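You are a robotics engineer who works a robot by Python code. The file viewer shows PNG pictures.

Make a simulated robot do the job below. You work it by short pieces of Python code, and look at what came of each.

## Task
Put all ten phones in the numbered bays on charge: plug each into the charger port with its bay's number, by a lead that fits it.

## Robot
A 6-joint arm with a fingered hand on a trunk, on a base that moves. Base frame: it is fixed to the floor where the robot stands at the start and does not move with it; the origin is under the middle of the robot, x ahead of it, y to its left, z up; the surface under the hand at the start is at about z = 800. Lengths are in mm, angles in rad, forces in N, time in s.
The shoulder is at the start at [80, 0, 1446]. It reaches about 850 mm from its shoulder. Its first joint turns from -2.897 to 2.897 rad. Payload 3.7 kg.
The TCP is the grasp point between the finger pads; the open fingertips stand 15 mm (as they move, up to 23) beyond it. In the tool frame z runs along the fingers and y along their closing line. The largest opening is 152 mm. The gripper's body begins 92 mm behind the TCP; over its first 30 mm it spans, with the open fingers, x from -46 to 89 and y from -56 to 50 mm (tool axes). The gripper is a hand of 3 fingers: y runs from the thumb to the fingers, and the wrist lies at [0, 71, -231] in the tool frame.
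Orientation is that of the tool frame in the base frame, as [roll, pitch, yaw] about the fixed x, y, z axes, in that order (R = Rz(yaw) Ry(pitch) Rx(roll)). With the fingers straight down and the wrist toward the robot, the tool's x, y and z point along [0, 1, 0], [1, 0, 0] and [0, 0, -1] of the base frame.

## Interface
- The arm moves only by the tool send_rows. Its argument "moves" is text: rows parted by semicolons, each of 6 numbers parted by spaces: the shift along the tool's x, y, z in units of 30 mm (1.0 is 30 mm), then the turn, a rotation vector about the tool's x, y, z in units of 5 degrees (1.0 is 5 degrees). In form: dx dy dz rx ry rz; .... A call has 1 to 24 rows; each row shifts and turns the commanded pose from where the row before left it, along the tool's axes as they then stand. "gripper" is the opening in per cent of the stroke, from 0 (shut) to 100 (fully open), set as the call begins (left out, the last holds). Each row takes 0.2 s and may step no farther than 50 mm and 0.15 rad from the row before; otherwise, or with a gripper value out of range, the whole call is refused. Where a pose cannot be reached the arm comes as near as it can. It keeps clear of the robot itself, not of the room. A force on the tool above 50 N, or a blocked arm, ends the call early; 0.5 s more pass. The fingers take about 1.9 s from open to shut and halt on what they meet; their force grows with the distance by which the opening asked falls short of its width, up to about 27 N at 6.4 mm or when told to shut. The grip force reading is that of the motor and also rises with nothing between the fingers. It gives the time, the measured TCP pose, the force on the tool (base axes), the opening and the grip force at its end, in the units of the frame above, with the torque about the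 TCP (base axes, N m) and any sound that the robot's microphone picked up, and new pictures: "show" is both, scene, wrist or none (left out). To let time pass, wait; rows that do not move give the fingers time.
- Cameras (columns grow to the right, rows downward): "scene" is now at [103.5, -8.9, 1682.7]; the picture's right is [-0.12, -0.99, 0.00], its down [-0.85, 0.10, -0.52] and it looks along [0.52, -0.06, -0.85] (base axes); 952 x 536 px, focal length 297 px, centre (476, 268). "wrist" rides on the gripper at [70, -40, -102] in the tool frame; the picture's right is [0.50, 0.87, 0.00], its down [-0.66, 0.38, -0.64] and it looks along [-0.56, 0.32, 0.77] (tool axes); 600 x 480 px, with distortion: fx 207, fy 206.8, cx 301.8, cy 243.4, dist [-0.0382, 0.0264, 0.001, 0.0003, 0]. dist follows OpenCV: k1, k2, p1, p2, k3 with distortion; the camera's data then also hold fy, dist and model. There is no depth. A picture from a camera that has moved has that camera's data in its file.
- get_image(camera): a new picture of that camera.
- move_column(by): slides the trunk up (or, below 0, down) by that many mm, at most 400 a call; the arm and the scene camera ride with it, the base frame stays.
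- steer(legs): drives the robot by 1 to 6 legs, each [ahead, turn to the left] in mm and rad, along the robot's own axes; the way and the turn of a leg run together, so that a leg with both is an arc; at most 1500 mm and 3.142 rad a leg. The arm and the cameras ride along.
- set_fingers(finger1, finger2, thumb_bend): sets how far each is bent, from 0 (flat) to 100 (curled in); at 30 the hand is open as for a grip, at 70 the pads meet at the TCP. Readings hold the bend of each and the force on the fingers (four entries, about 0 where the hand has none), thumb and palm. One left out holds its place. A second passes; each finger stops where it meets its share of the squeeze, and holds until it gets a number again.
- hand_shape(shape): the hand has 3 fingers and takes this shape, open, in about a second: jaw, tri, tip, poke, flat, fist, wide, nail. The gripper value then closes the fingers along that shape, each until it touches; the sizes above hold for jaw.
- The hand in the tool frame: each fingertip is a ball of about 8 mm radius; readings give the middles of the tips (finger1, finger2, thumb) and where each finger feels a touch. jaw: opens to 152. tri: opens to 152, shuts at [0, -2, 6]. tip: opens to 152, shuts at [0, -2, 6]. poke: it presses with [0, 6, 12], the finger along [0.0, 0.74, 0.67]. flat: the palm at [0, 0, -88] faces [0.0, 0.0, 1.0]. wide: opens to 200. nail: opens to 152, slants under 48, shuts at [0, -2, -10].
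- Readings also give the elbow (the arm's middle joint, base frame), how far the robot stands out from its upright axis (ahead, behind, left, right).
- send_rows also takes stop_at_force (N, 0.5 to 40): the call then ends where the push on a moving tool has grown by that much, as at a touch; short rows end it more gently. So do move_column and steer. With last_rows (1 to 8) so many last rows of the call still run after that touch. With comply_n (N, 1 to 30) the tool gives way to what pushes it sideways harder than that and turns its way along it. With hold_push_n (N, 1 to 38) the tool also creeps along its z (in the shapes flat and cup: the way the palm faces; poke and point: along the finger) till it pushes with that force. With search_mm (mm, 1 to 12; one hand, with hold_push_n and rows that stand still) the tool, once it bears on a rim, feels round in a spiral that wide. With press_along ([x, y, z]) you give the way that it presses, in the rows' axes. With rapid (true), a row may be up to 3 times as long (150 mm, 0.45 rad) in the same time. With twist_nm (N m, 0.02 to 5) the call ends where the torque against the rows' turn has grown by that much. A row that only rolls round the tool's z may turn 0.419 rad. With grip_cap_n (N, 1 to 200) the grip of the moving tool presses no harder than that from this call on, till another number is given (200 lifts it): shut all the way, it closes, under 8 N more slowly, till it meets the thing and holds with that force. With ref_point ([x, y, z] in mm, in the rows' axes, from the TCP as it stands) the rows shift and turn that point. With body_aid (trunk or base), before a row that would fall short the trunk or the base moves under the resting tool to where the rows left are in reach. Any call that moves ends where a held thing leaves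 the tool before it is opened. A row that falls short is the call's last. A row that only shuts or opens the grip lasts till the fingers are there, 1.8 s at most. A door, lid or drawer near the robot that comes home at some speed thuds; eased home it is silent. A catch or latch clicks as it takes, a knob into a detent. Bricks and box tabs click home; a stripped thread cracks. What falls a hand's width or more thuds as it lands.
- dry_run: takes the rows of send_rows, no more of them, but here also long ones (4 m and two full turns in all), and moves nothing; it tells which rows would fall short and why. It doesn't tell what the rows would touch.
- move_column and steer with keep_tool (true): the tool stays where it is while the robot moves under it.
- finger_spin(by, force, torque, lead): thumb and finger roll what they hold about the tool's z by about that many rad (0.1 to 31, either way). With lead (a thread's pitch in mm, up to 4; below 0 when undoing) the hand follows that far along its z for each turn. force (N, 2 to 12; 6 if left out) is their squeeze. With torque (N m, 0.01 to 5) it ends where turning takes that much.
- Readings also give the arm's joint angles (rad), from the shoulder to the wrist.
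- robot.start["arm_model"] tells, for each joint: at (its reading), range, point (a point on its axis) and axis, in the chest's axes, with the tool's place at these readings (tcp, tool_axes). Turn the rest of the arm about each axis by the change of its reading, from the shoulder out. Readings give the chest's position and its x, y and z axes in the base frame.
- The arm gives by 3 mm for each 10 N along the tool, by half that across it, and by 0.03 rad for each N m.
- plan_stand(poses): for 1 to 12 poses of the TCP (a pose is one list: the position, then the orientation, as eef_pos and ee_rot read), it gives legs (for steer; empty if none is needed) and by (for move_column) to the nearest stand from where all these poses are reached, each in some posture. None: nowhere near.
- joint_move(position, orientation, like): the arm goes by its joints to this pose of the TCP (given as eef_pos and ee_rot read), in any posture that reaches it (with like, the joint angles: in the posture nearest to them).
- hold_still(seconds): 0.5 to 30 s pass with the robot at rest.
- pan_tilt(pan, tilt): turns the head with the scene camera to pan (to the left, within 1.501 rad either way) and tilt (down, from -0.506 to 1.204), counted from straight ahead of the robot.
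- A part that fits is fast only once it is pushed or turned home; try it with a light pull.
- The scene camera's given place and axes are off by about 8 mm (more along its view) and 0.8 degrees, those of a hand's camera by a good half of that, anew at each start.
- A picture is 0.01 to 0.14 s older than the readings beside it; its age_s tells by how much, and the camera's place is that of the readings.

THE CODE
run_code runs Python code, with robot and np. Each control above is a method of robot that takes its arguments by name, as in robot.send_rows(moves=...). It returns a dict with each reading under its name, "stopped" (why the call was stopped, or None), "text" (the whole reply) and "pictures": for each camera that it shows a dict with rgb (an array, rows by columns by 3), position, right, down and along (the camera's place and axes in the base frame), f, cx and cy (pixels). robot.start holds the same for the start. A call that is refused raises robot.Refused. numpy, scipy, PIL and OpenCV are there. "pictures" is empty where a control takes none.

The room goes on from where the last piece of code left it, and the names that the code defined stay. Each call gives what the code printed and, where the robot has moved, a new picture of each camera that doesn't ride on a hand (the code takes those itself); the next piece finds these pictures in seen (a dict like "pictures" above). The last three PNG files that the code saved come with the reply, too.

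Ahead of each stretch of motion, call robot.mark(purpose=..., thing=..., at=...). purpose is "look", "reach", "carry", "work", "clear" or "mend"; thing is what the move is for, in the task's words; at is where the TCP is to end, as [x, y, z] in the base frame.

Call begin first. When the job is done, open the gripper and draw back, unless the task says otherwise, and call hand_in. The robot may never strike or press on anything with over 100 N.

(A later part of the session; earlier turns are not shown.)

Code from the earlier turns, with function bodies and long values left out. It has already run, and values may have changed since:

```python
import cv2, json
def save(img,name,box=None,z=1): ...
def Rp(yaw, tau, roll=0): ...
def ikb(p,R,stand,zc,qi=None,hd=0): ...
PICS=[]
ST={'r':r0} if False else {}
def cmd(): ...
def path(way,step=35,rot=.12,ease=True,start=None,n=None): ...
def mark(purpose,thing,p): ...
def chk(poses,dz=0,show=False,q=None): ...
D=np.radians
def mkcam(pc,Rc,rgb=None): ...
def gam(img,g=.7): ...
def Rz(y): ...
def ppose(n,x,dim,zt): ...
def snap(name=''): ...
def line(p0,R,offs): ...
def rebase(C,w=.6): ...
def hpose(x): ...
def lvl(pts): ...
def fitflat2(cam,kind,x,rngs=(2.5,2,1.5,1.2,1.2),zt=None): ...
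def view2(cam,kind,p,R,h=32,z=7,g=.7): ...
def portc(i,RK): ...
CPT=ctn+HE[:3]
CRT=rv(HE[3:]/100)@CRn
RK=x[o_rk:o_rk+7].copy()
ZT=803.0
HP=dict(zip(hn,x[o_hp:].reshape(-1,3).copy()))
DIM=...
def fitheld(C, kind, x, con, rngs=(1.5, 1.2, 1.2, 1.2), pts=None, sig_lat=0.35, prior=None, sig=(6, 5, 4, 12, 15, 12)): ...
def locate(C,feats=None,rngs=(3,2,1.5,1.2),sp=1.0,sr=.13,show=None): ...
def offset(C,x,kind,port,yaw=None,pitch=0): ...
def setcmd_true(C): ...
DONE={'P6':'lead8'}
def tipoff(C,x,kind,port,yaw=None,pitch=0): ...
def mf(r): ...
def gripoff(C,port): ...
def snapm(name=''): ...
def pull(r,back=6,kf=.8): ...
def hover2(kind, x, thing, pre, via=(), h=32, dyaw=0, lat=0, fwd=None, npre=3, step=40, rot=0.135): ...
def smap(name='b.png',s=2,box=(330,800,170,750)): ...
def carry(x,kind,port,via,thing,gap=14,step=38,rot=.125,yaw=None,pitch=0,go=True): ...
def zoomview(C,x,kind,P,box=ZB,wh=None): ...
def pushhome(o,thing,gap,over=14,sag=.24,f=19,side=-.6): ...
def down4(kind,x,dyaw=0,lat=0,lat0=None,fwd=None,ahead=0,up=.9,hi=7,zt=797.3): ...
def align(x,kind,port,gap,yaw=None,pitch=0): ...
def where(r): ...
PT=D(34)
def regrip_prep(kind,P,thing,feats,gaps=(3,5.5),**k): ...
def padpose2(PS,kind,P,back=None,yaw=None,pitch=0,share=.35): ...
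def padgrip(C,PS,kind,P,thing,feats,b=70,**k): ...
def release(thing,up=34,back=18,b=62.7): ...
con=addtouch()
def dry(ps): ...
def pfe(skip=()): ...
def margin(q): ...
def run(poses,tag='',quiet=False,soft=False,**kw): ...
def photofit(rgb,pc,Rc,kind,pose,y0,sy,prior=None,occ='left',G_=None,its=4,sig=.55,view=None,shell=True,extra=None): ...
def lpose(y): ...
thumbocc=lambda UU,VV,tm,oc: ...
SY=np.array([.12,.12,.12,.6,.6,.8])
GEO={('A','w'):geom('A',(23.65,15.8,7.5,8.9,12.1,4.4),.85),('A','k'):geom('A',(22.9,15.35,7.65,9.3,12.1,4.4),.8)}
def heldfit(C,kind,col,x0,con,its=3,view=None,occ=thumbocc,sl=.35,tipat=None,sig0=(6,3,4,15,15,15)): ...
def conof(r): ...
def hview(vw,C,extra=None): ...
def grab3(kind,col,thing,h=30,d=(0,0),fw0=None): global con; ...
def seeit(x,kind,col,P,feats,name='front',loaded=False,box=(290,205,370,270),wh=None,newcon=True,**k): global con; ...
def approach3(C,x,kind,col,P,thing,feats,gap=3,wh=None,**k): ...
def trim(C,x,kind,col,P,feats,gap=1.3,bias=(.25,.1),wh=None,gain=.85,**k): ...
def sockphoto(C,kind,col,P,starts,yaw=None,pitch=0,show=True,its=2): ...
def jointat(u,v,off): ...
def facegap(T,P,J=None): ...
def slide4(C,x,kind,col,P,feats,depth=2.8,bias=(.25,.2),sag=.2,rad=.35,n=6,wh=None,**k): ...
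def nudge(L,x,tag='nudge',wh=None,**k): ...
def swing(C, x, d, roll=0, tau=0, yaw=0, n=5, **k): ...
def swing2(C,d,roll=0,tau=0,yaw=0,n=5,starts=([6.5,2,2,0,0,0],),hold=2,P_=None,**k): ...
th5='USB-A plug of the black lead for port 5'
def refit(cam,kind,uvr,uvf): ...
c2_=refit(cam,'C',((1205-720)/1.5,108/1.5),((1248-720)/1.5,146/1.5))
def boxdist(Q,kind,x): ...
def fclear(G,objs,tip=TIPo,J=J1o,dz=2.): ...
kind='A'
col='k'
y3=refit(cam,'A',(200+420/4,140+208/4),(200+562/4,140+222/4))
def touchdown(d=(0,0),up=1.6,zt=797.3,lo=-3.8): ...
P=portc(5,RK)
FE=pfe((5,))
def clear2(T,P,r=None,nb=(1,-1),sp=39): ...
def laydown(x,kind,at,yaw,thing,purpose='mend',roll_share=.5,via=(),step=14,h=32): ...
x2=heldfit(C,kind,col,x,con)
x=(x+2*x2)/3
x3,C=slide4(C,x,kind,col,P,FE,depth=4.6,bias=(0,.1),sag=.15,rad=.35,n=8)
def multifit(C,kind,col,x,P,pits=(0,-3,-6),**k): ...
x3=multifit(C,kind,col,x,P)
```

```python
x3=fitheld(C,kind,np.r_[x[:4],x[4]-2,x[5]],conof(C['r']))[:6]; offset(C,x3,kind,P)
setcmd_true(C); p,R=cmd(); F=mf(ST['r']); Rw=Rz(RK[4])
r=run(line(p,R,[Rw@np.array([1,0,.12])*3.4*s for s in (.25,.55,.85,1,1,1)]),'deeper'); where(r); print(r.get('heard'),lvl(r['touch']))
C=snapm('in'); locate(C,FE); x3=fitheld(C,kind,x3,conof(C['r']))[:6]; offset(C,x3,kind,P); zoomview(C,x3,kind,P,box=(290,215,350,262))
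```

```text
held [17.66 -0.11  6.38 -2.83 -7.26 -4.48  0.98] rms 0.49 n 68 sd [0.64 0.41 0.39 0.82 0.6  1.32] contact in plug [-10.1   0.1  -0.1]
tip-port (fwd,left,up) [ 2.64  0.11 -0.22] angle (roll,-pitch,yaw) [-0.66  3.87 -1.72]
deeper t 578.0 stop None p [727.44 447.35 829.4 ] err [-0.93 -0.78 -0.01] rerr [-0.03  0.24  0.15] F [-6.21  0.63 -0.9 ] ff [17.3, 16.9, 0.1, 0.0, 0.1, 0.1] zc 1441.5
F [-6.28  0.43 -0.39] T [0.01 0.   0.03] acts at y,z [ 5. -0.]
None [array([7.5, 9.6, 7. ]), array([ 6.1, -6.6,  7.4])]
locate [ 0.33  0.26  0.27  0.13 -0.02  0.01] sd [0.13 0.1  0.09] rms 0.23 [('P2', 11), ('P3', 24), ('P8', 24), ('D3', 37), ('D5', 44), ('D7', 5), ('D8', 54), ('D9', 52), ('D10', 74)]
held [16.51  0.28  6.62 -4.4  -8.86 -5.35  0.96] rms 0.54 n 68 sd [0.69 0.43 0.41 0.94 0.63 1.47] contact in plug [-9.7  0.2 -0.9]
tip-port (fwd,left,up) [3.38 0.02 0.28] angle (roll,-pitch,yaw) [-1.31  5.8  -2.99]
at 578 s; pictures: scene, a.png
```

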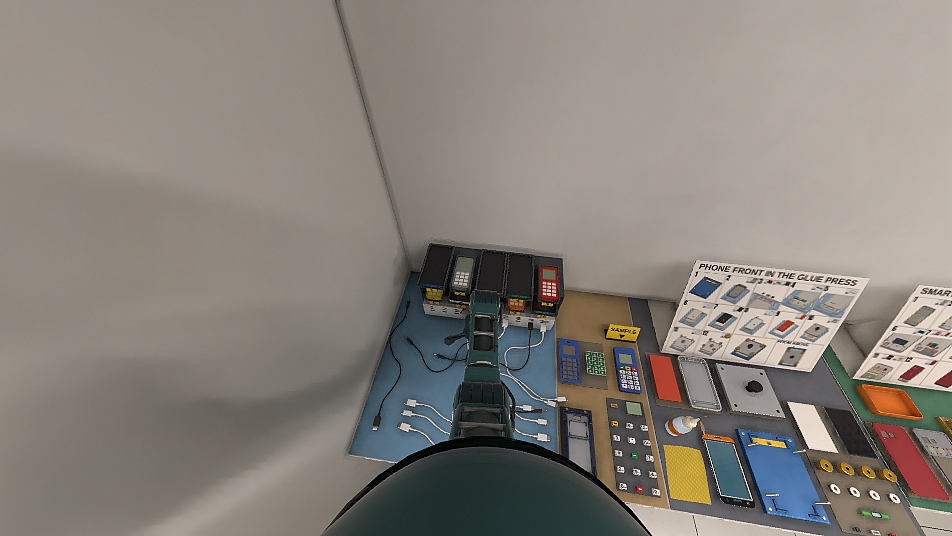

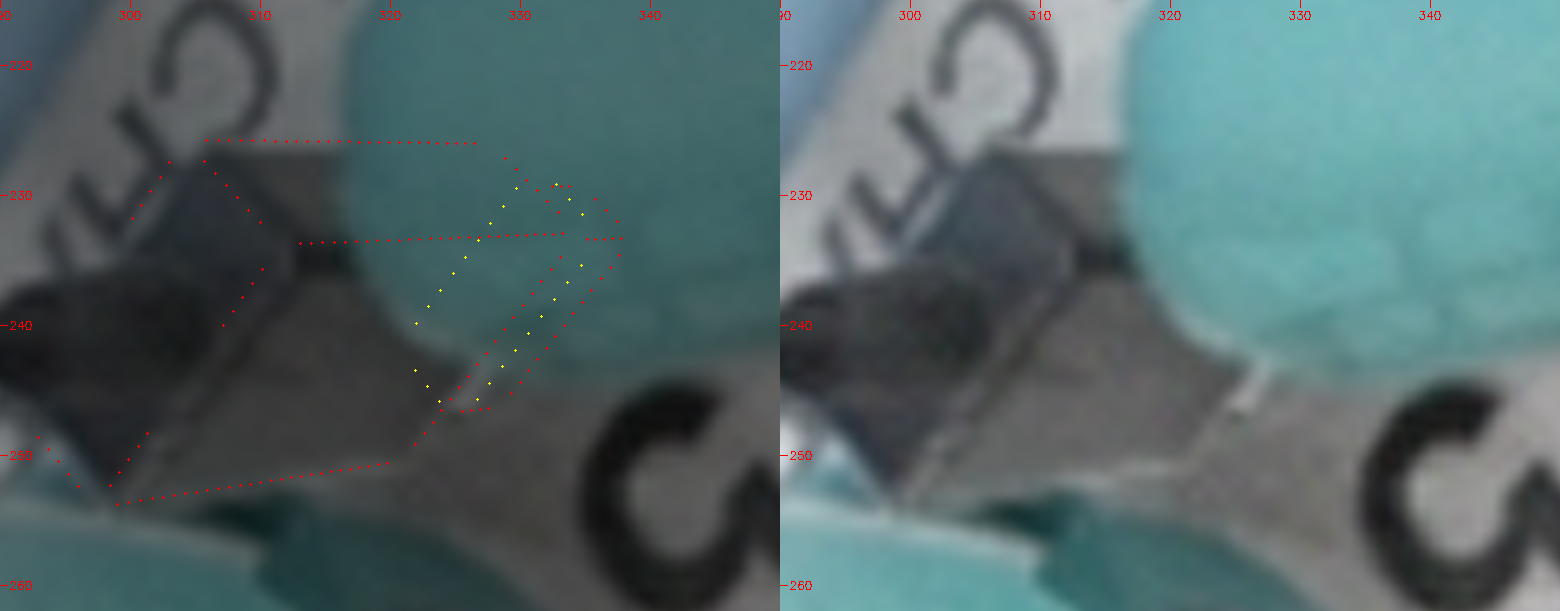

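```python
setcmd_true(C); p,R=cmd()
r=run(line(p,R,[Rw@np.array([2.6,-.2,-.9])*s for s in (.35,.7,1,1,1)]),'deeper'); where(r); print(r.get('heard'),lvl(r['touch']))
C=snapm('in'); locate(C,FE); x3=fitheld(C,kind,x3,conof(C['r']))[:6]; offset(C,x3,kind,P)
if tipoff(C,x3,kind,P)[0]>3:
    setcmd_true(C); C,y,PS=regrip_prep(kind,P,th5,FE,gaps=(4,6)); y,PS=sockphoto(C,kind,col,P,[y,[4.5,-2,3,0,0,0]])
```

```text
deeper t 579.1 stop None p [727.96 447.7  828.1 ] err [-1.51  0.06 -0.65] rerr [-0.07  0.1  -0.09] F [-8.16  1.38  0.1 ] ff [17.1, 17.7, 0.0, 0.0, 0.0, 0.0] zc 1441.5
F [-8.67 -0.48  0.  ] T [ 0.01 -0.08 -0.03] acts at y,z [-3. 10.]
None [array([ 5.6, 10.4,  8.8]), array([ 4.8, -6. ,  8.2])]
locate [ 0.31  0.5   0.79  0.16 -0.02 -0.01] sd [0.13 0.09 0.09] rms 0.23 [('P2', 9), ('P3', 24), ('P8', 24), ('D3', 37), ('D5', 46), ('D7', 5), ('D8', 54), ('D9', 52), ('D10', 74)]
held [ 16.06   0.93   6.73  -3.4  -10.19  -5.47   1.02] rms 0.42 n 60 sd [0.68 0.44 0.42 1.02 0.62 1.44] contact in plug [-11.   -0.1  -0.2]
tip-port (fwd,left,up) [ 4.31  0.56 -0.63] angle (roll,-pitch,yaw) [-1.47  7.17 -1.96]
let go t 581.5 stop None p [716.79 448.12 857.5 ] err [5.54 0.24 0.68] rerr [-0.05 -0.29  0.03] F [-0.94  0.09 -0.5 ] ff [0.0, 0.1, 0.1, 0.1, 0.1, 0.0] zc 1441.9
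fingers None [67.0, 67.0, 98.0] [(18.7, 0.7), (18.6, 0.7), (-26.3, -37.1)] [0.0, 0.0, 0.0, 0.0, 0.0, 0.1]
[62.0, 62.0, 100.0] [(23.3, 6.3), (22.9, 5.9), (-29.7, -39.8)]
locate [ 1.71  0.5   0.55  0.02 -0.01  0.05] sd [0.15 0.1  0.12] rms 0.31 [('P2', 21), ('P3', 24), ('P8', 24), ('D3', 37), ('D4', 29), ('D5', 36), ('D8', 54), ('D9', 52), ('D10', 75)]
[(np.float64(104.4), [4.6, -5.1, -5.1, -0.1, -0.0, -1.9]), (np.float64(92.9), [3.8, -1.7, 0.3, -0.1, 0.0, -3.1]), (np.float64(92.6), [3.5, 0.0, 1.8, 0.0, -0.0, -3.1])]
photo: gap,yaw,pitch,dy,dz,roll [(5.1, [4.8, -3.6, -4.5, 0.1, -0.0, -1.3]), (6.0, [4.9, -3.4, -4.1, 0.1, 0.1, -1.2])]
at 583 s; pictures: scene, a.png
```

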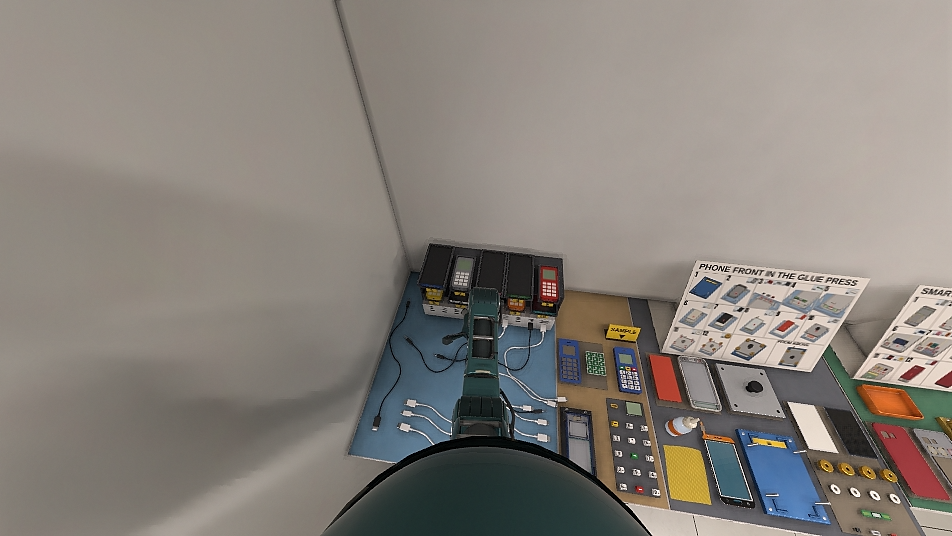

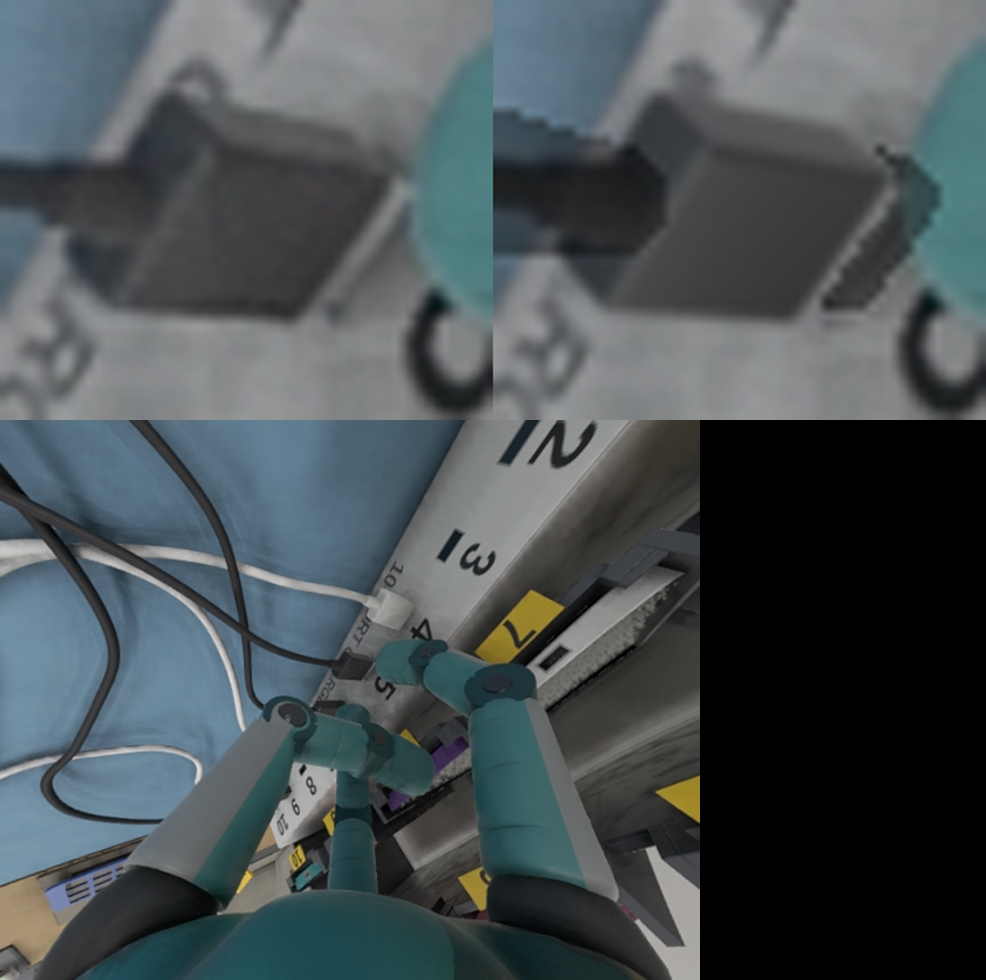

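```python
padpose2.__defaults__=(None,None,0,.35)
C,o=padgrip(C,PS,kind,P,th5,FE); save(gam(C['rgb'],.8),'a.png',z=2)
if o is not None: y,PS=sockphoto(C,kind,col,P,[[4.8,-3,3,0,0,0],[4.8,0,8,0,0,0]])
```

```text
to pads t 584.6 stop None p [717.97 447.21 838.  ] err [ 0.3  -0.8   0.14] rerr [-0.06 -0.29 -0.13] F [-0.51 -0.49 -0.4 ] ff [0.1, 0.0, 0.0, 0.0, 0.0, 0.0] zc 1441.9
locate [-0.1   0.1   0.06  0.1  -0.02 -0.01] sd [0.14 0.1  0.1 ] rms 0.27 [('P2', 17), ('P3', 24), ('P8', 24), ('D3', 37), ('D4', 5), ('D5', 47), ('D8', 54), ('D9', 52), ('D10', 76)]
landing [-0.24 -0.23  0.32] [0.1, 0.0]
fingers None [64.0, 64.0, 100.0] [(15.4, 10.9), (16.4, 11.0), (-29.7, -39.8)] [8.2, 8.3, 0.1, 0.1, 0.0, 0.0]
[array([12.2,  8.6, -4.9]), array([12.2, -7.5, -4.4])] [-0.76  0.02  0.36]
locate [-0.29 -0.1  -0.07  0.04 -0.02 -0.03] sd [0.13 0.09 0.1 ] rms 0.24 [('P2', 18), ('P3', 24), ('P8', 24), ('D3', 37), ('D4', 37), ('D5', 45), ('D8', 54), ('D9', 52), ('D10', 74)]
grip [-19.59   0.76  -1.83]
photo: gap,yaw,pitch,dy,dz,roll [(4.6, [6.0, -0.3, 4.9, 0.4, -0.3, -0.5]), (4.7, [6.2, -0.8, 4.6, 0.5, -0.2, -0.8])]
at 586 s; pictures: scene, a.png
```

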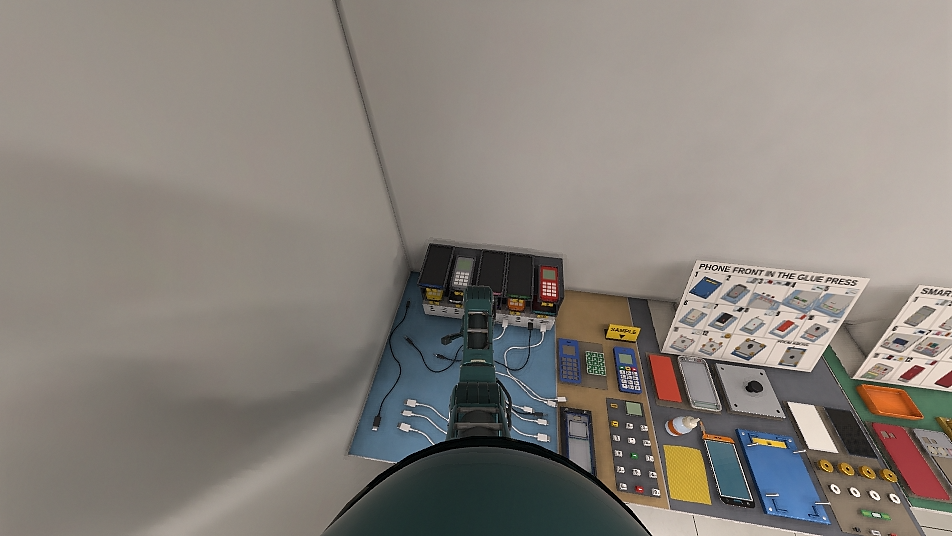

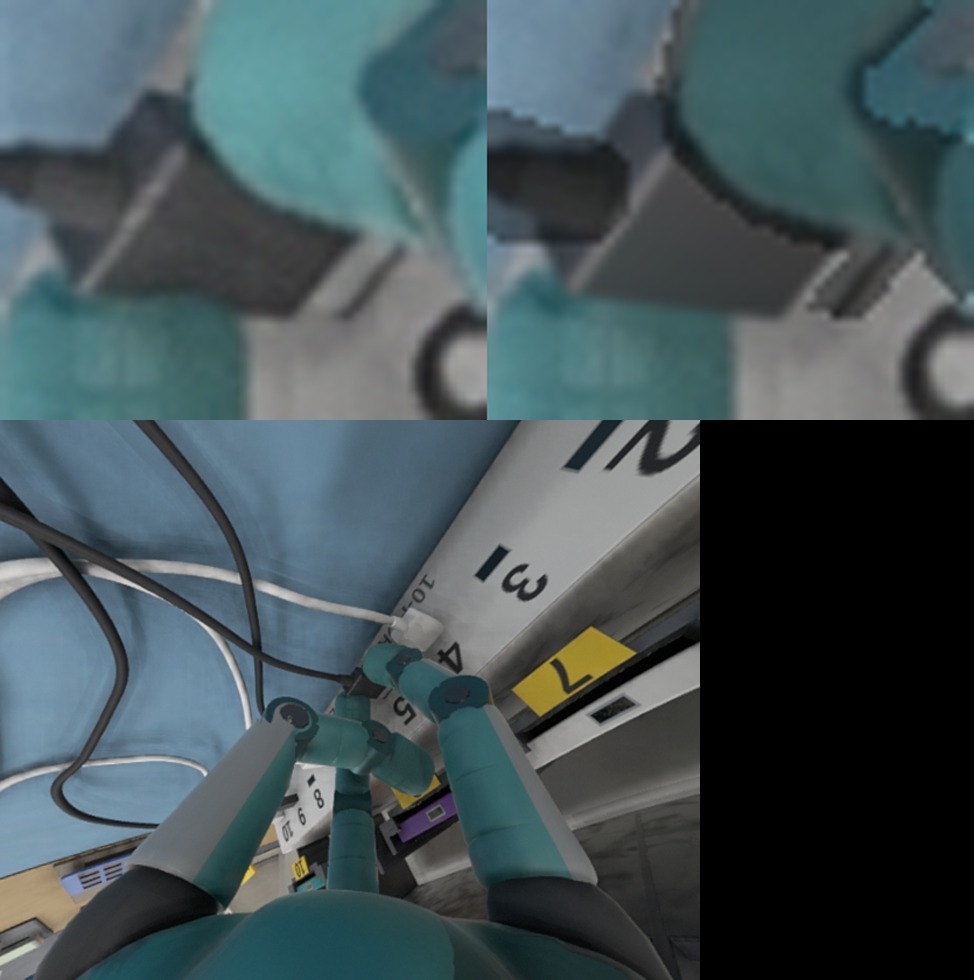

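```python
setcmd_true(C); r=pushhome(o,th5,5.7,side=0,sag=.2)
C=snapm('pads'); locate(C,FE); print(gripoff(C,P)); y,PS=sockphoto(C,kind,col,P,[[.5,0,0,0,0,0],[3,0,2,0,0,0]])
if r.get('heard')=='snap':
    r=pull(ST['r'],6,kf=.75)
```

```text
{'heard': 'snap'}
push t 587.9 stop None p [724.18 446.08 841.2 ] err [-12.04  -0.74  -2.45] rerr [-0.1   1.05  0.19] F [-16.58   1.44   0.7 ] ff [14.2, 13.0, 0.1, 0.0, 0.0, 0.0] zc 1443.2
heard snap [-16.58   1.44   0.7 ] [array([12.2,  7.6, -4.3]), array([12. , -8.4, -5.6])]
locate [ 0.66  0.37 -0.73  0.18 -0.01  0.05] sd [0.12 0.08 0.1 ] rms 0.28 [('P2', 9), ('P3', 24), ('P8', 24), ('D3', 37), ('D4', 37), ('D5', 47), ('D7', 23), ('D8', 54), ('D9', 52), ('D10', 68)]
[-11.22  -0.95  -0.13]
photo: gap,yaw,pitch,dy,dz,roll [(5.8, [-0.1, 2.4, -0.0, 0.2, -0.1, -0.8]), (10.0, [2.7, 4.7, 2.2, 0.3, 0.1, -2.1])]
pull t 589.0 stop None p [721.55 446.59 840.4 ] err [ 3.75 -1.13 -1.11] rerr [ 0.06 -0.1   0.19] F [3.84 0.06 0.7 ] ff [6.8, 6.7, 0.1, 0.0, 0.0, 0.0] zc 1442.5
pull force [3.53 0.02 0.78] None
at 589 s; pictures: scene, a.png
```

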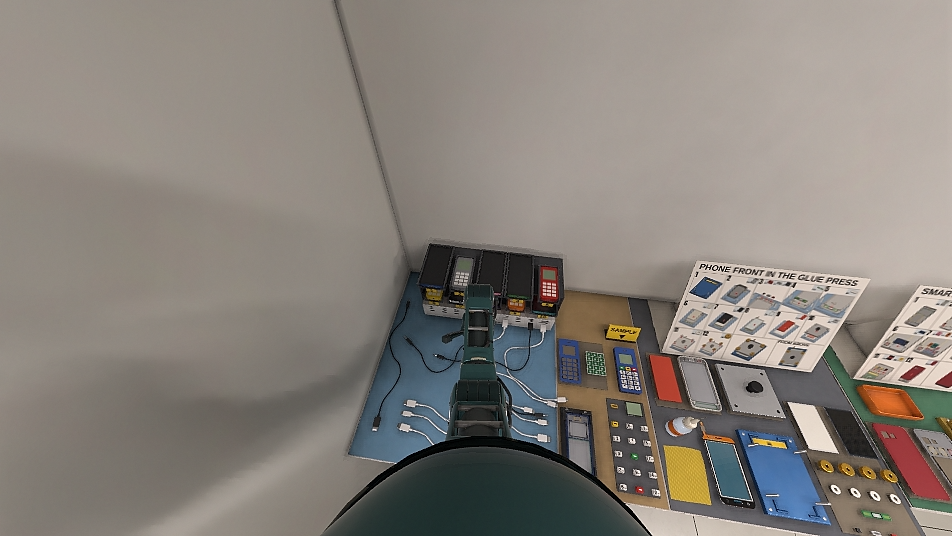

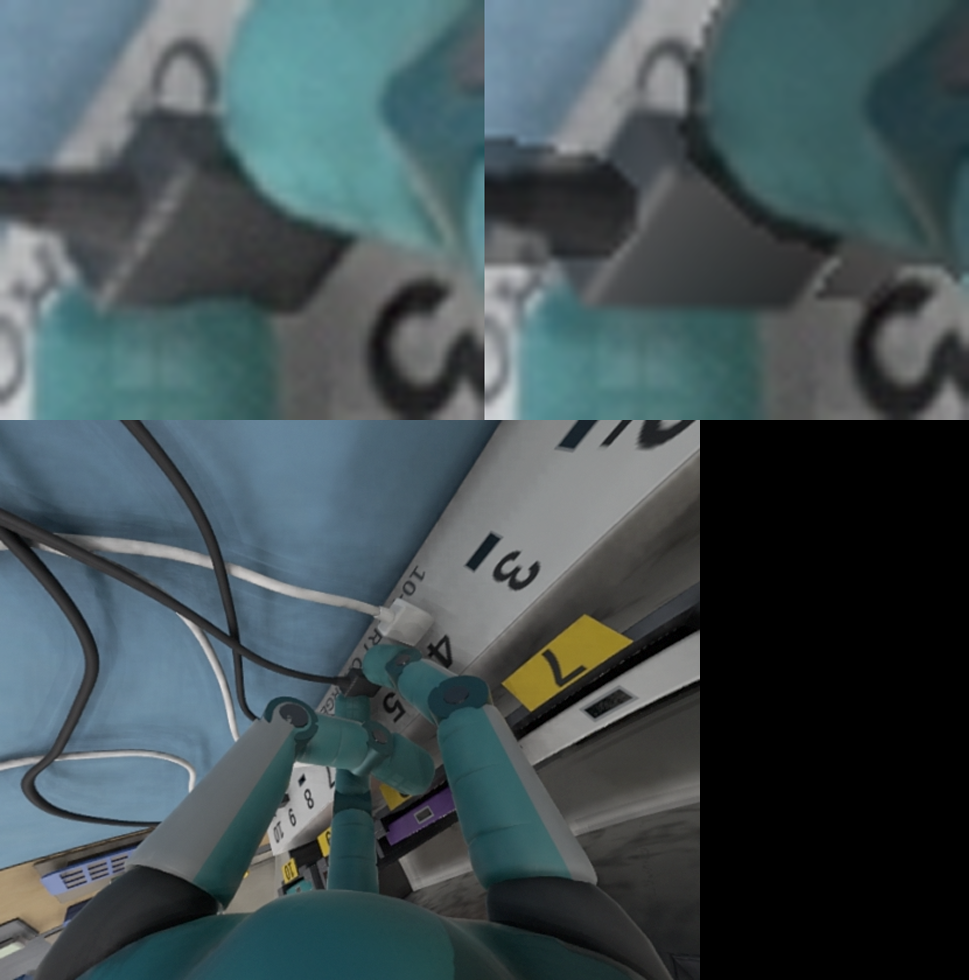

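```python
pre=release(th5); DONE['P5']='lead4'
S=smap()
def best(p,R,sa,sb=400,zs=range(1300,1481,20)):
    o=[]
    for z in zs:
        q,e=ikb(p,R,(sa,sb),z); o.append((round(margin(q),2) if e<2e-3 else -1,z))
    ok=[z for m,z in o if m>.08]; return (min(ok),max(ok),max(o)[0]) if ok else None
for sa in (172,145,120,95):
    print('stand',sa)
    for nm,p,R in [('P1',portc(1,RK)+[-18,0,-6],Rp(0,D(30))),('P8',portc(8,RK)+[-18,0,-6],Rp(0,D(30))),('H6',HP['H6']+[-25,0,-6],Rp(0,D(33))),('H8',HP['H8']+[-25,0,-6],Rp(0,D(33))),('H1',HP['H1']+[-25,0,-6],Rp(0,D(33))),('H3',HP['H3']+[-25,0,-6],Rp(0,D(33))),('H5',HP['H5']+[-25,0,-6],Rp(0,D(33))),('A1',[420,600,797],Rp(D(90),PT)),('C3',[476,255,797],Rp(D(-90),PT))]:
        print('  ',nm,best(np.array(p,float),R,sa),end='')
    print()
```

```text
fingers None [62.0, 62.0, 100.0] [(21.8, 6.9), (22.2, 6.8), (-29.7, -39.8)] [0.1, 0.0, 0.0, 0.1, 0.1, 0.0]
stand 172
   P1 (1340, 1420, np.float64(0.41))   P8 (1360, 1480, np.float64(0.44))   H6 (1400, 1480, np.float64(0.42))   H8 (1420, 1480, np.float64(0.32))   H1 (1480, 1480, np.float64(0.15))   H3 None   H5 None   A1 (1340, 1480, np.float64(0.67))   C3 (1340, 1480, np.float64(0.7))
stand 145
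   P1 (1320, 1400, np.float64(0.32))   P8 (1340, 1440, np.float64(0.43))   H6 (1380, 1480, np.float64(0.41))   H8 (1420, 1480, np.float64(0.38))   H1 (1460, 1480, np.float64(0.21))   H3 (1480, 1480, np.float64(0.1))   H5 (1480, 1480, np.float64(0.14))   A1 (1340, 1480, np.float64(0.67))   C3 (1340, 1480, np.float64(0.7))
stand 120
   P1 (1300, 1360, np.float64(0.33))   P8 (1320, 1420, np.float64(0.35))   H6 (1360, 1460, np.float64(0.4))   H8 (1400, 1480, np.float64(0.45))   H1 (1440, 1480, np.float64(0.28))   H3 (1480, 1480, np.float64(0.16))   H5 (1460, 1480, np.float64(0.2))   A1 (1340, 1480, np.float64(0.68))   C3 (1320, 1480, np.float64(0.71))
stand 95
   P1 (1300, 1320, np.float64(0.28))   P8 (1300, 1380, np.float64(0.35))   H6 (1340, 1440, np.float64(0.33))   H8 (1380, 1480, np.float64(0.38))   H1 (1420, 1480, np.float64(0.33))   H3 (1460, 1480, np.float64(0.23))   H5 (1440, 1480, np.float64(0.29))   A1 (1340, 1480, np.float64(0.69))   C3 (1320, 1480, np.float64(0.71))
at 590 s; pictures: scene, b.png
```

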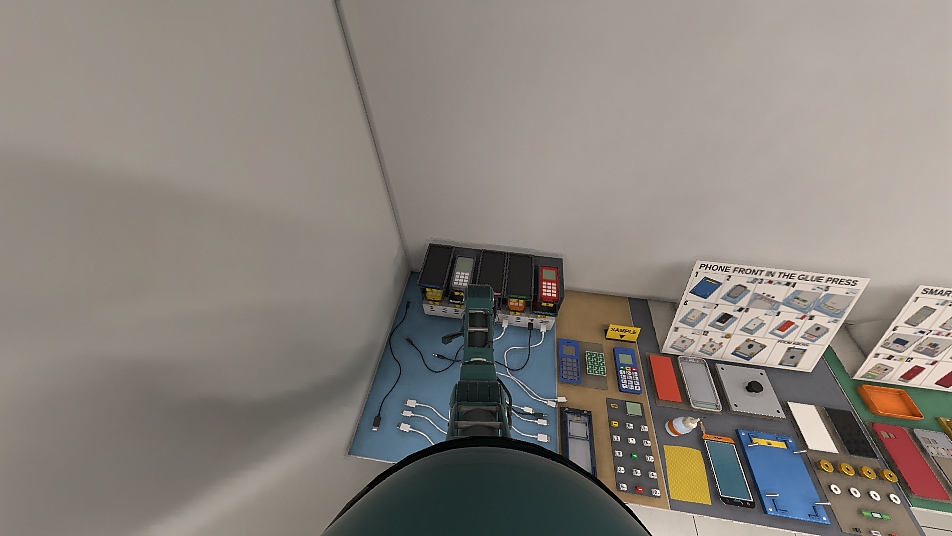

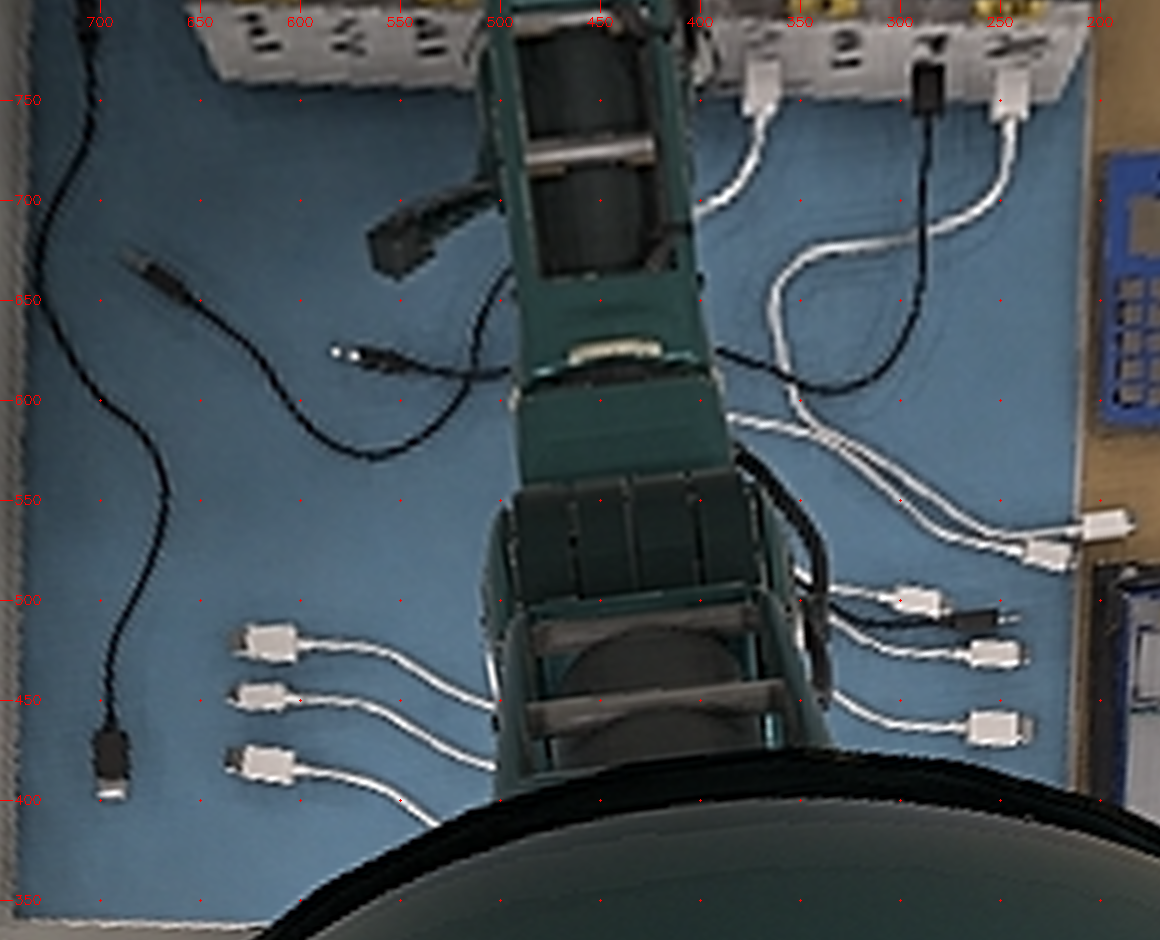

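```python
th8='USB-A plug of the white lead for port 8'
Rk=Rp(D(75),D(38)); tipL=np.array(ST['r']['fingertips'][0]); o=Rk@tipL
W=np.array([462.5,622,812])
ps=path(list(pre)+[(np.array([630,520,885.]),Rp(D(30),D(34))),(W-o+[6,-3,40],Rk),(W-o+[0,0,22],Rk)],step=42,rot=.135); print(len(ps),chk(ps+[(W-o,Rk)])[:2])
k=next(i for i,(p,R) in enumerate(ps) if p[2]>=pre[-1][0][2]-2)+1; run(ps[:k],'clear',quiet=True)
mark('reach',th8,W-o); run(ps[k:],'over')
C=snap('hover'); rebase(C,1); cam=mkcam(cmd()[0]+cmd()[1]@CPT,cmd()[1]@CRT,C['rgb']); C['cam']=cam
def bestflat(cam,kind,y,d=2.5):
    b=min((fitflat2(cam,kind,np.array(y)+[dx,dy,0]) for dx in(-d,0,d) for dy in (-d,0,d)),key=lambda t:(t[1]+.3)*t[3]/max(t[2],1)); print(kind,b[0][:2].round(1),np.degrees(b[0][2]).round(1),b[1:]); return b[0]
x3_=bestflat(cam,'A',y3); c2_=bestflat(cam,'C',c2_)
save(np.hstack([view2(cam,'A',*ppose(0,x3_,DIM['A'],ZT),h=45,z=8),cv2.resize(gam(C['rgb'],.8),(900,720),interpolation=cv2.INTER_CUBIC)]),'a.png')
```

```text
13 (np.float64(0.163), np.float64(0.0))
over t 593.5 stop None p [478.7  606.61 831.2 ] err [ 1.11  1.7  -1.71] rerr [-0.1   0.44  0.  ] F [0.31 0.4  0.2 ] ff [0.1, 0.0, 0.0, 0.0, 0.0, 0.0] zc 1442.1
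A [476.1 615.2] 89.2 (0.83, 162, 167)
C [450.2 618.9] 88.3 (0.85, 123, 123)
at 594 s; pictures: scene, a.png
```

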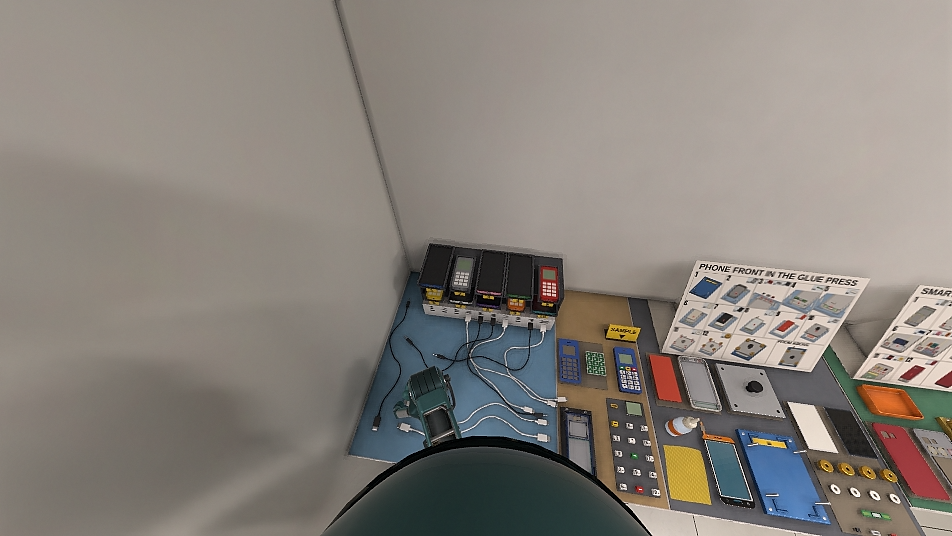

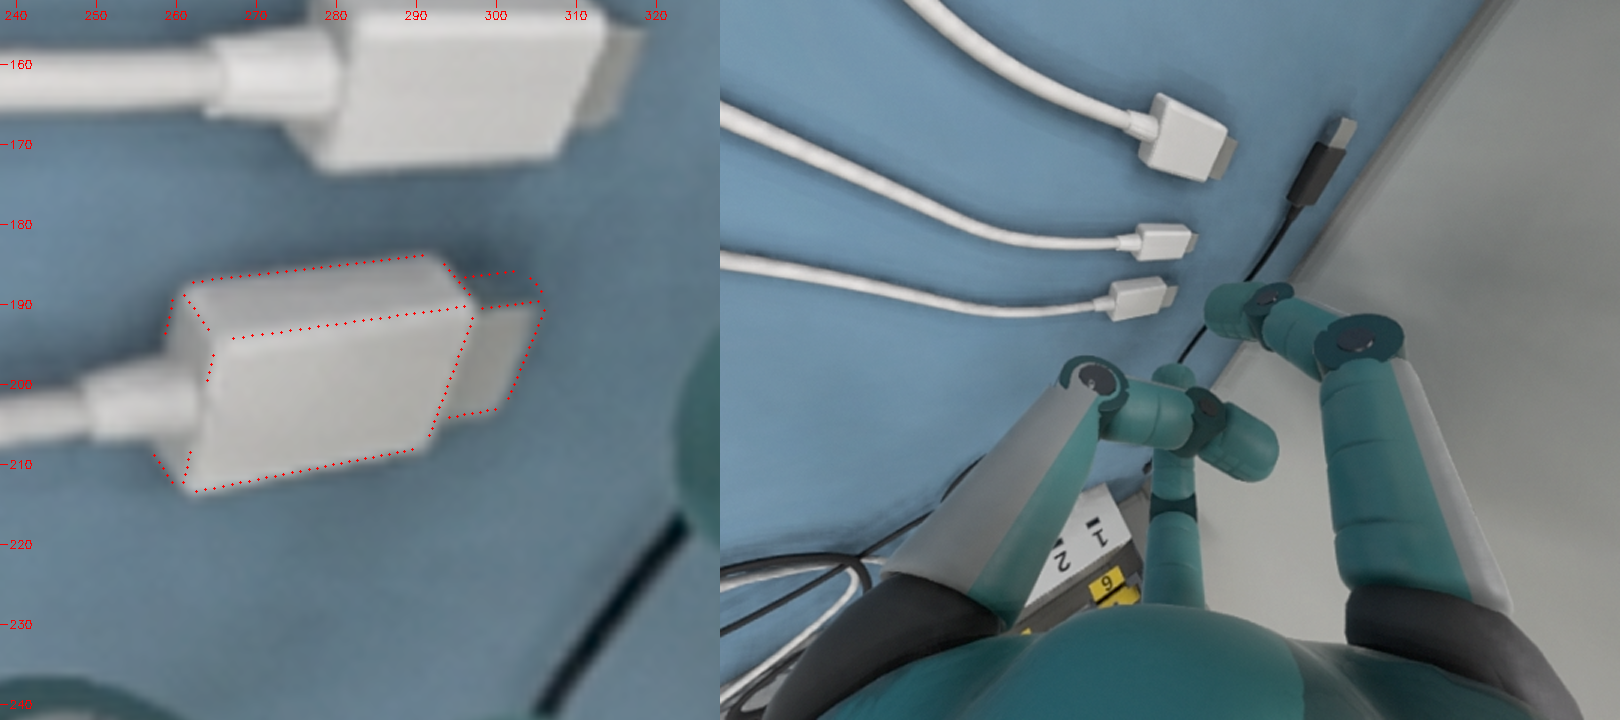

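```python
o=Rk@np.array(ST['r']['fingertips'][0])
Wp=[(462,623.5,818),(462,623,812.6),(469,619,812.6),(478,610,812.6),(485,604,812.6)]
run(path([(np.array(w)-o,Rk) for w in Wp[:2]],step=10),'down',quiet=True)
mark('work',th8,np.array(Wp[-1])-o); run(path([(np.array(w)-o,Rk) for w in Wp[2:]],step=8),'slide')
p,R=cmd(); x3_=hover2('A',np.array([504,611,D(76)]),th8,[(p+[-2,0,4],R),(p+[-1,-2,20],R)],fwd=18)
```

```text
slide t 596.0 stop None p [500.47 584.09 811.4 ] err [-0.46 -0.96 -0.02] rerr [ 0.1  -0.15  0.  ] F [ 0.01  0.5  -0.3 ] ff [0.1, 0.0, 0.0, 0.0, 0.0, 0.0] zc 1442.1
hover rows 3 (np.float64(0.347), np.float64(0.0))
hover t 597.6 stop None p [498.63 590.7  826.2 ] err [-1.02 -2.84 -1.4 ] rerr [ 0.3  -0.25 -0.2 ] F [-0.22  0.04  0.1 ] ff [0.1, 0.1, 0.0, 0.0, 0.0, 0.0] zc 1441.5
fingers None [67.0, 67.0, 100.0] [(24.8, -10.4), (24.8, -9.6), (-28.0, -38.4)] [0.0, 0.0, 0.0, 0.0, 0.1, 0.0]
plug [499.61 609.77] 74.3 shift [-4.39 -1.23] 1.05 108 164
at 599 s; pictures: scene, a.png
```

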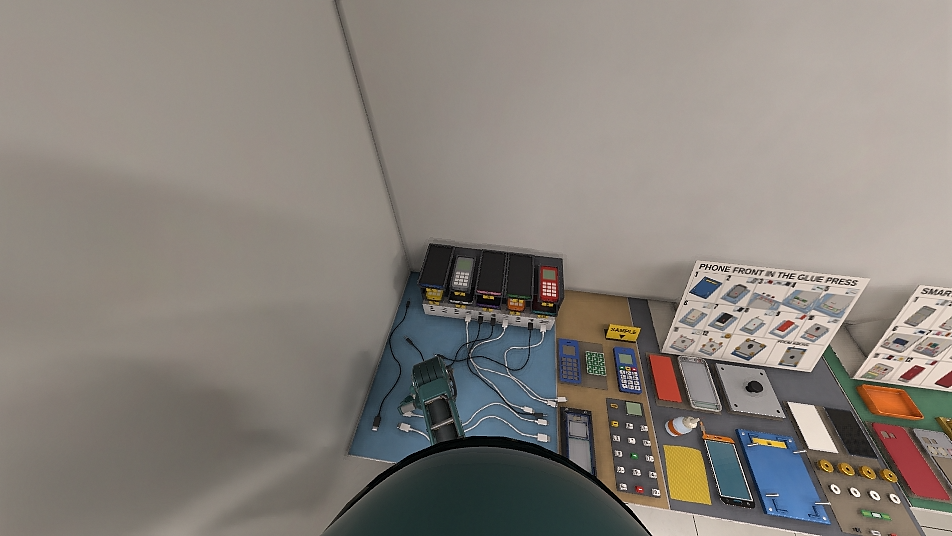

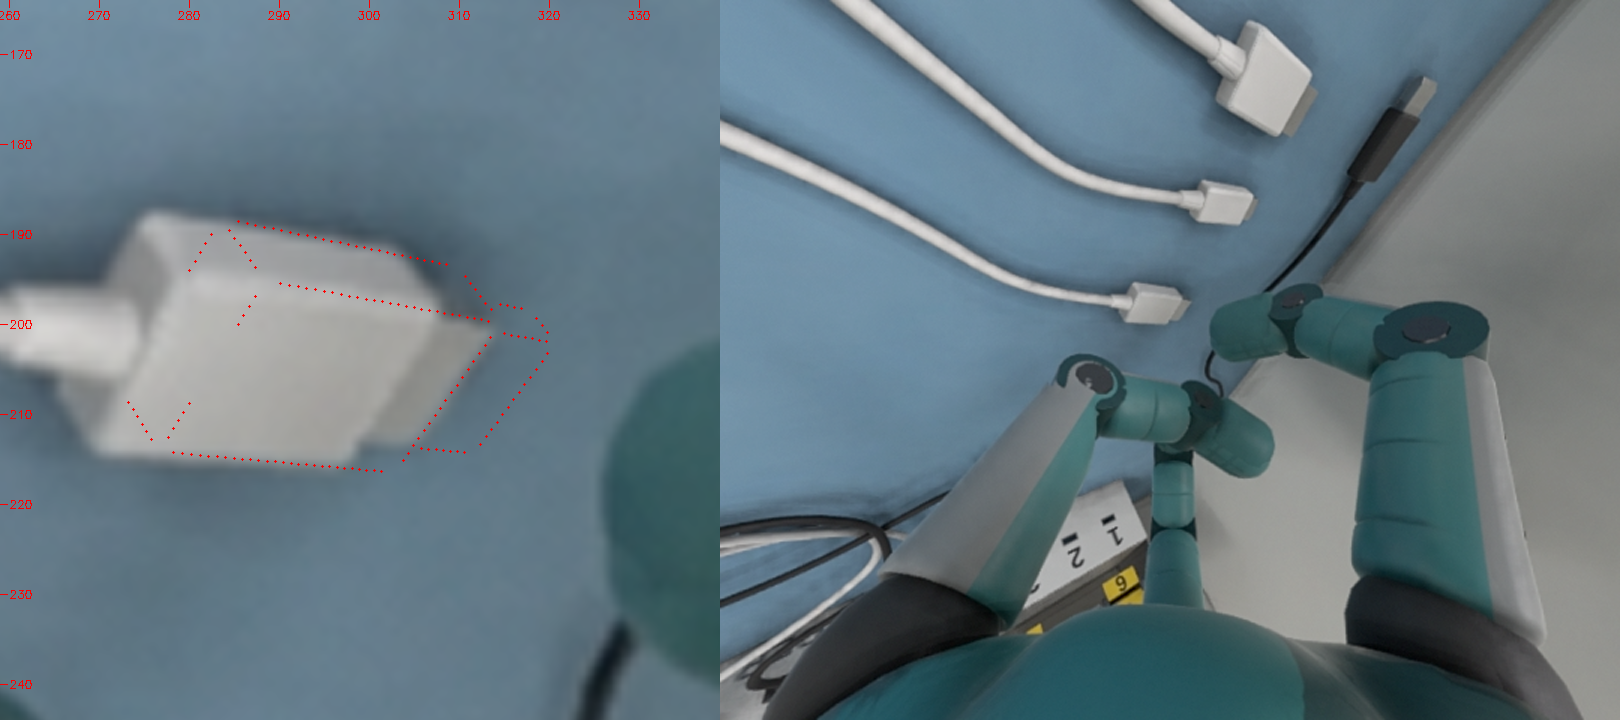

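```python
C=PICS[-1]; x3_=refit(C['cam'],'A',(275,204),(303,207)); kind='A'; col='w'
ok=down4('A',x3_,0,0,None,18.8,up=1.6)
if ok: x=grab3('A','w',th8,h=38,fw0=17.5)
P=portc(8,RK); FE=pfe((8,)); T=align(x,kind,P,-4.5); print(clear2(T,P),facegap(T,P))
```

```text
A [497.6 603.8] 76.1 (1.03, 157, 165)
{'a touch in row 6; it went on from row 7': ''}
touch t 602.2 stop None p [492.4  584.77 796.3 ] err [-0.75 -0.8   1.2 ] rerr [-0.29 -0.28  0.11] F [-0.09 -0.44 -0.2 ] ff [0.1, 0.0, 0.1, 0.1, 0.0, 0.1] zc 1441.5
z 797.0 ok True []
fingers None [71.0, 72.0, 100.0] [(18.8, -10.8), (17.1, -11.0), (-28.9, -41.7)] [14.9, 14.9, 0.0, 0.0, 0.0, 0.0]
closed [array([ 2.3, 16.6, 13.8]), array([  1.7, -14.9,  13.7])] [ 0.04 -0.13  0.23]
lift t 604.7 stop None p [493.85 584.03 834.9 ] err [ 0.7  -1.54  1.8 ] rerr [-0.31 -0.34  0.06] F [-0.17 -0.38  0.2 ] ff [15.0, 14.9, 0.0, 0.1, 0.1, 0.1] zc 1441.5
[array([ 2.3, 16.6, 13.8]), array([  1.7, -14.9,  13.7])] [array([6.9, 8.3, 7.9]), array([ 6.6, -7.8,  8.2])]
con [6.73 0.55 8.04]
edge [17.6  0.2  8.6 -2.1 -4.6  0.2]
photo [17.46  0.06  8.18 -3.08 -5.14 -1.59] rms 5.7 contact [-10.7  -0.1  -1.1]
[2.6, 1.1] [[np.float64(7.4), np.float64(14.8)], [np.float64(3.7), np.float64(9.2)]]
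at 605 s; pictures: scene, b.png, a.png
```

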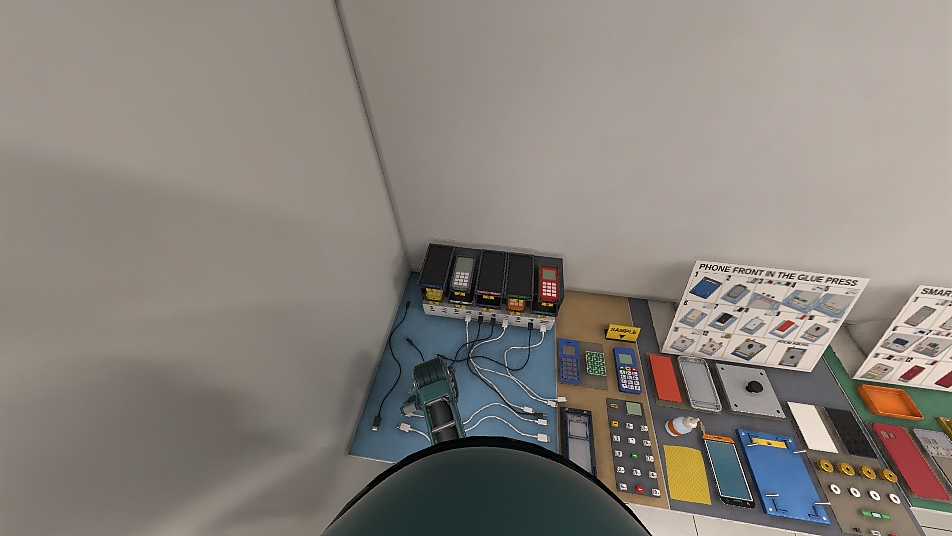

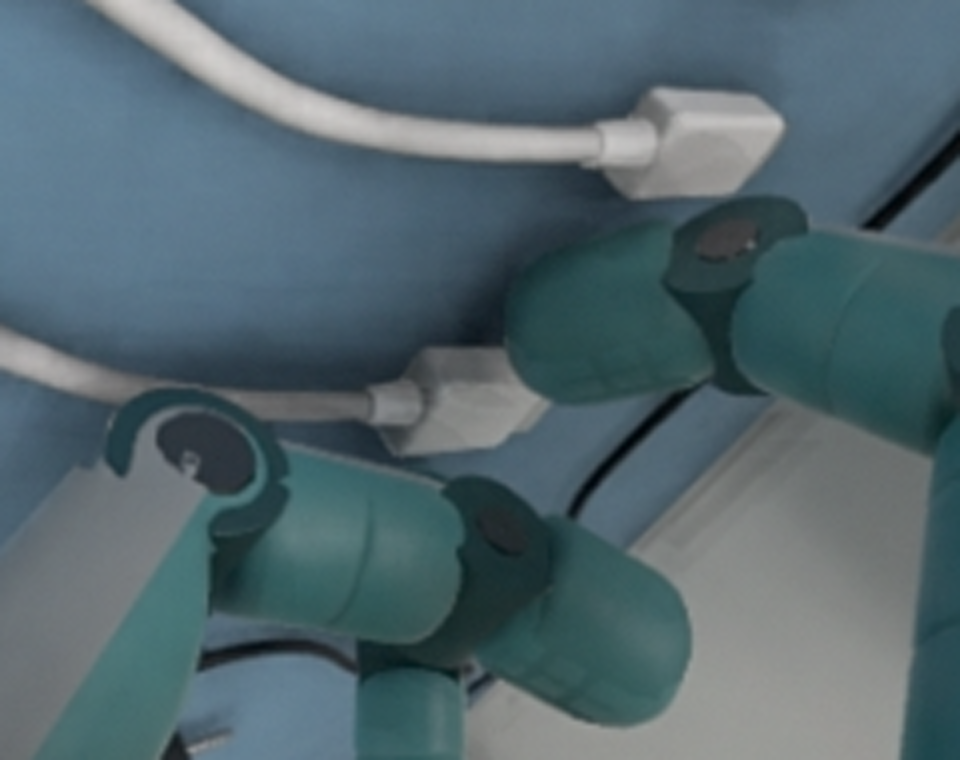

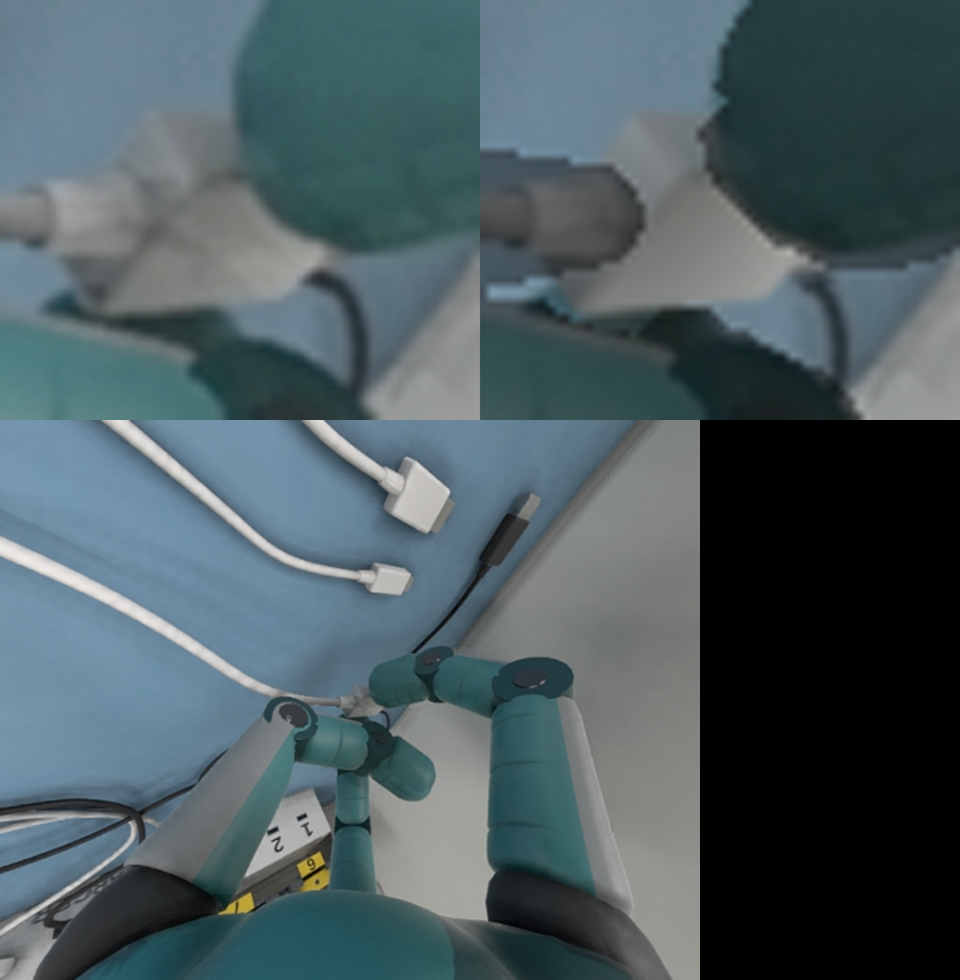

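```python
r=carry(x,kind,P,[((590,520,856),38,34),((660,400,862),0,34),((700,335,848),-2,34)],th8)
x,C=seeit(x,kind,col,P,FE); T=align(x,kind,P,-4.5); print(clear2(T,P),facegap(T,P))
```

```text
rows 15 (np.float64(0.245), np.float64(0.0)) [707.67 330.01 826.56]
carry t 608.2 stop None p [706.9  331.65 831.7 ] err [-0.77  1.64  5.14] rerr [-0.36 -0.11 -0.03] F [-0.21 -0.6  -0.1 ] ff [14.8, 14.8, 0.0, 0.1, 0.0, 0.0] zc 1441.5
locate [ 0.09 -0.72  2.28 -0.01 -0.01 -0.01] sd [0.23 0.11 0.15] rms 0.25 [('D5', 46), ('D6', 51), ('D8', 45)]
photo [16.45  0.49  8.82 -3.26 -3.53 -2.95] rms 5.2 contact [-9.8 -0.3 -1.2]
tip-port (fwd,left,up) [-15.28  -0.03   6.58] angle (roll,-pitch,yaw) [-1.57 -1.19 -0.25]
[3.3, 0.0] [[np.float64(6.0), np.float64(12.5)], [np.float64(2.0), np.float64(6.7)]]
at 608 s; pictures: scene, a.png
```

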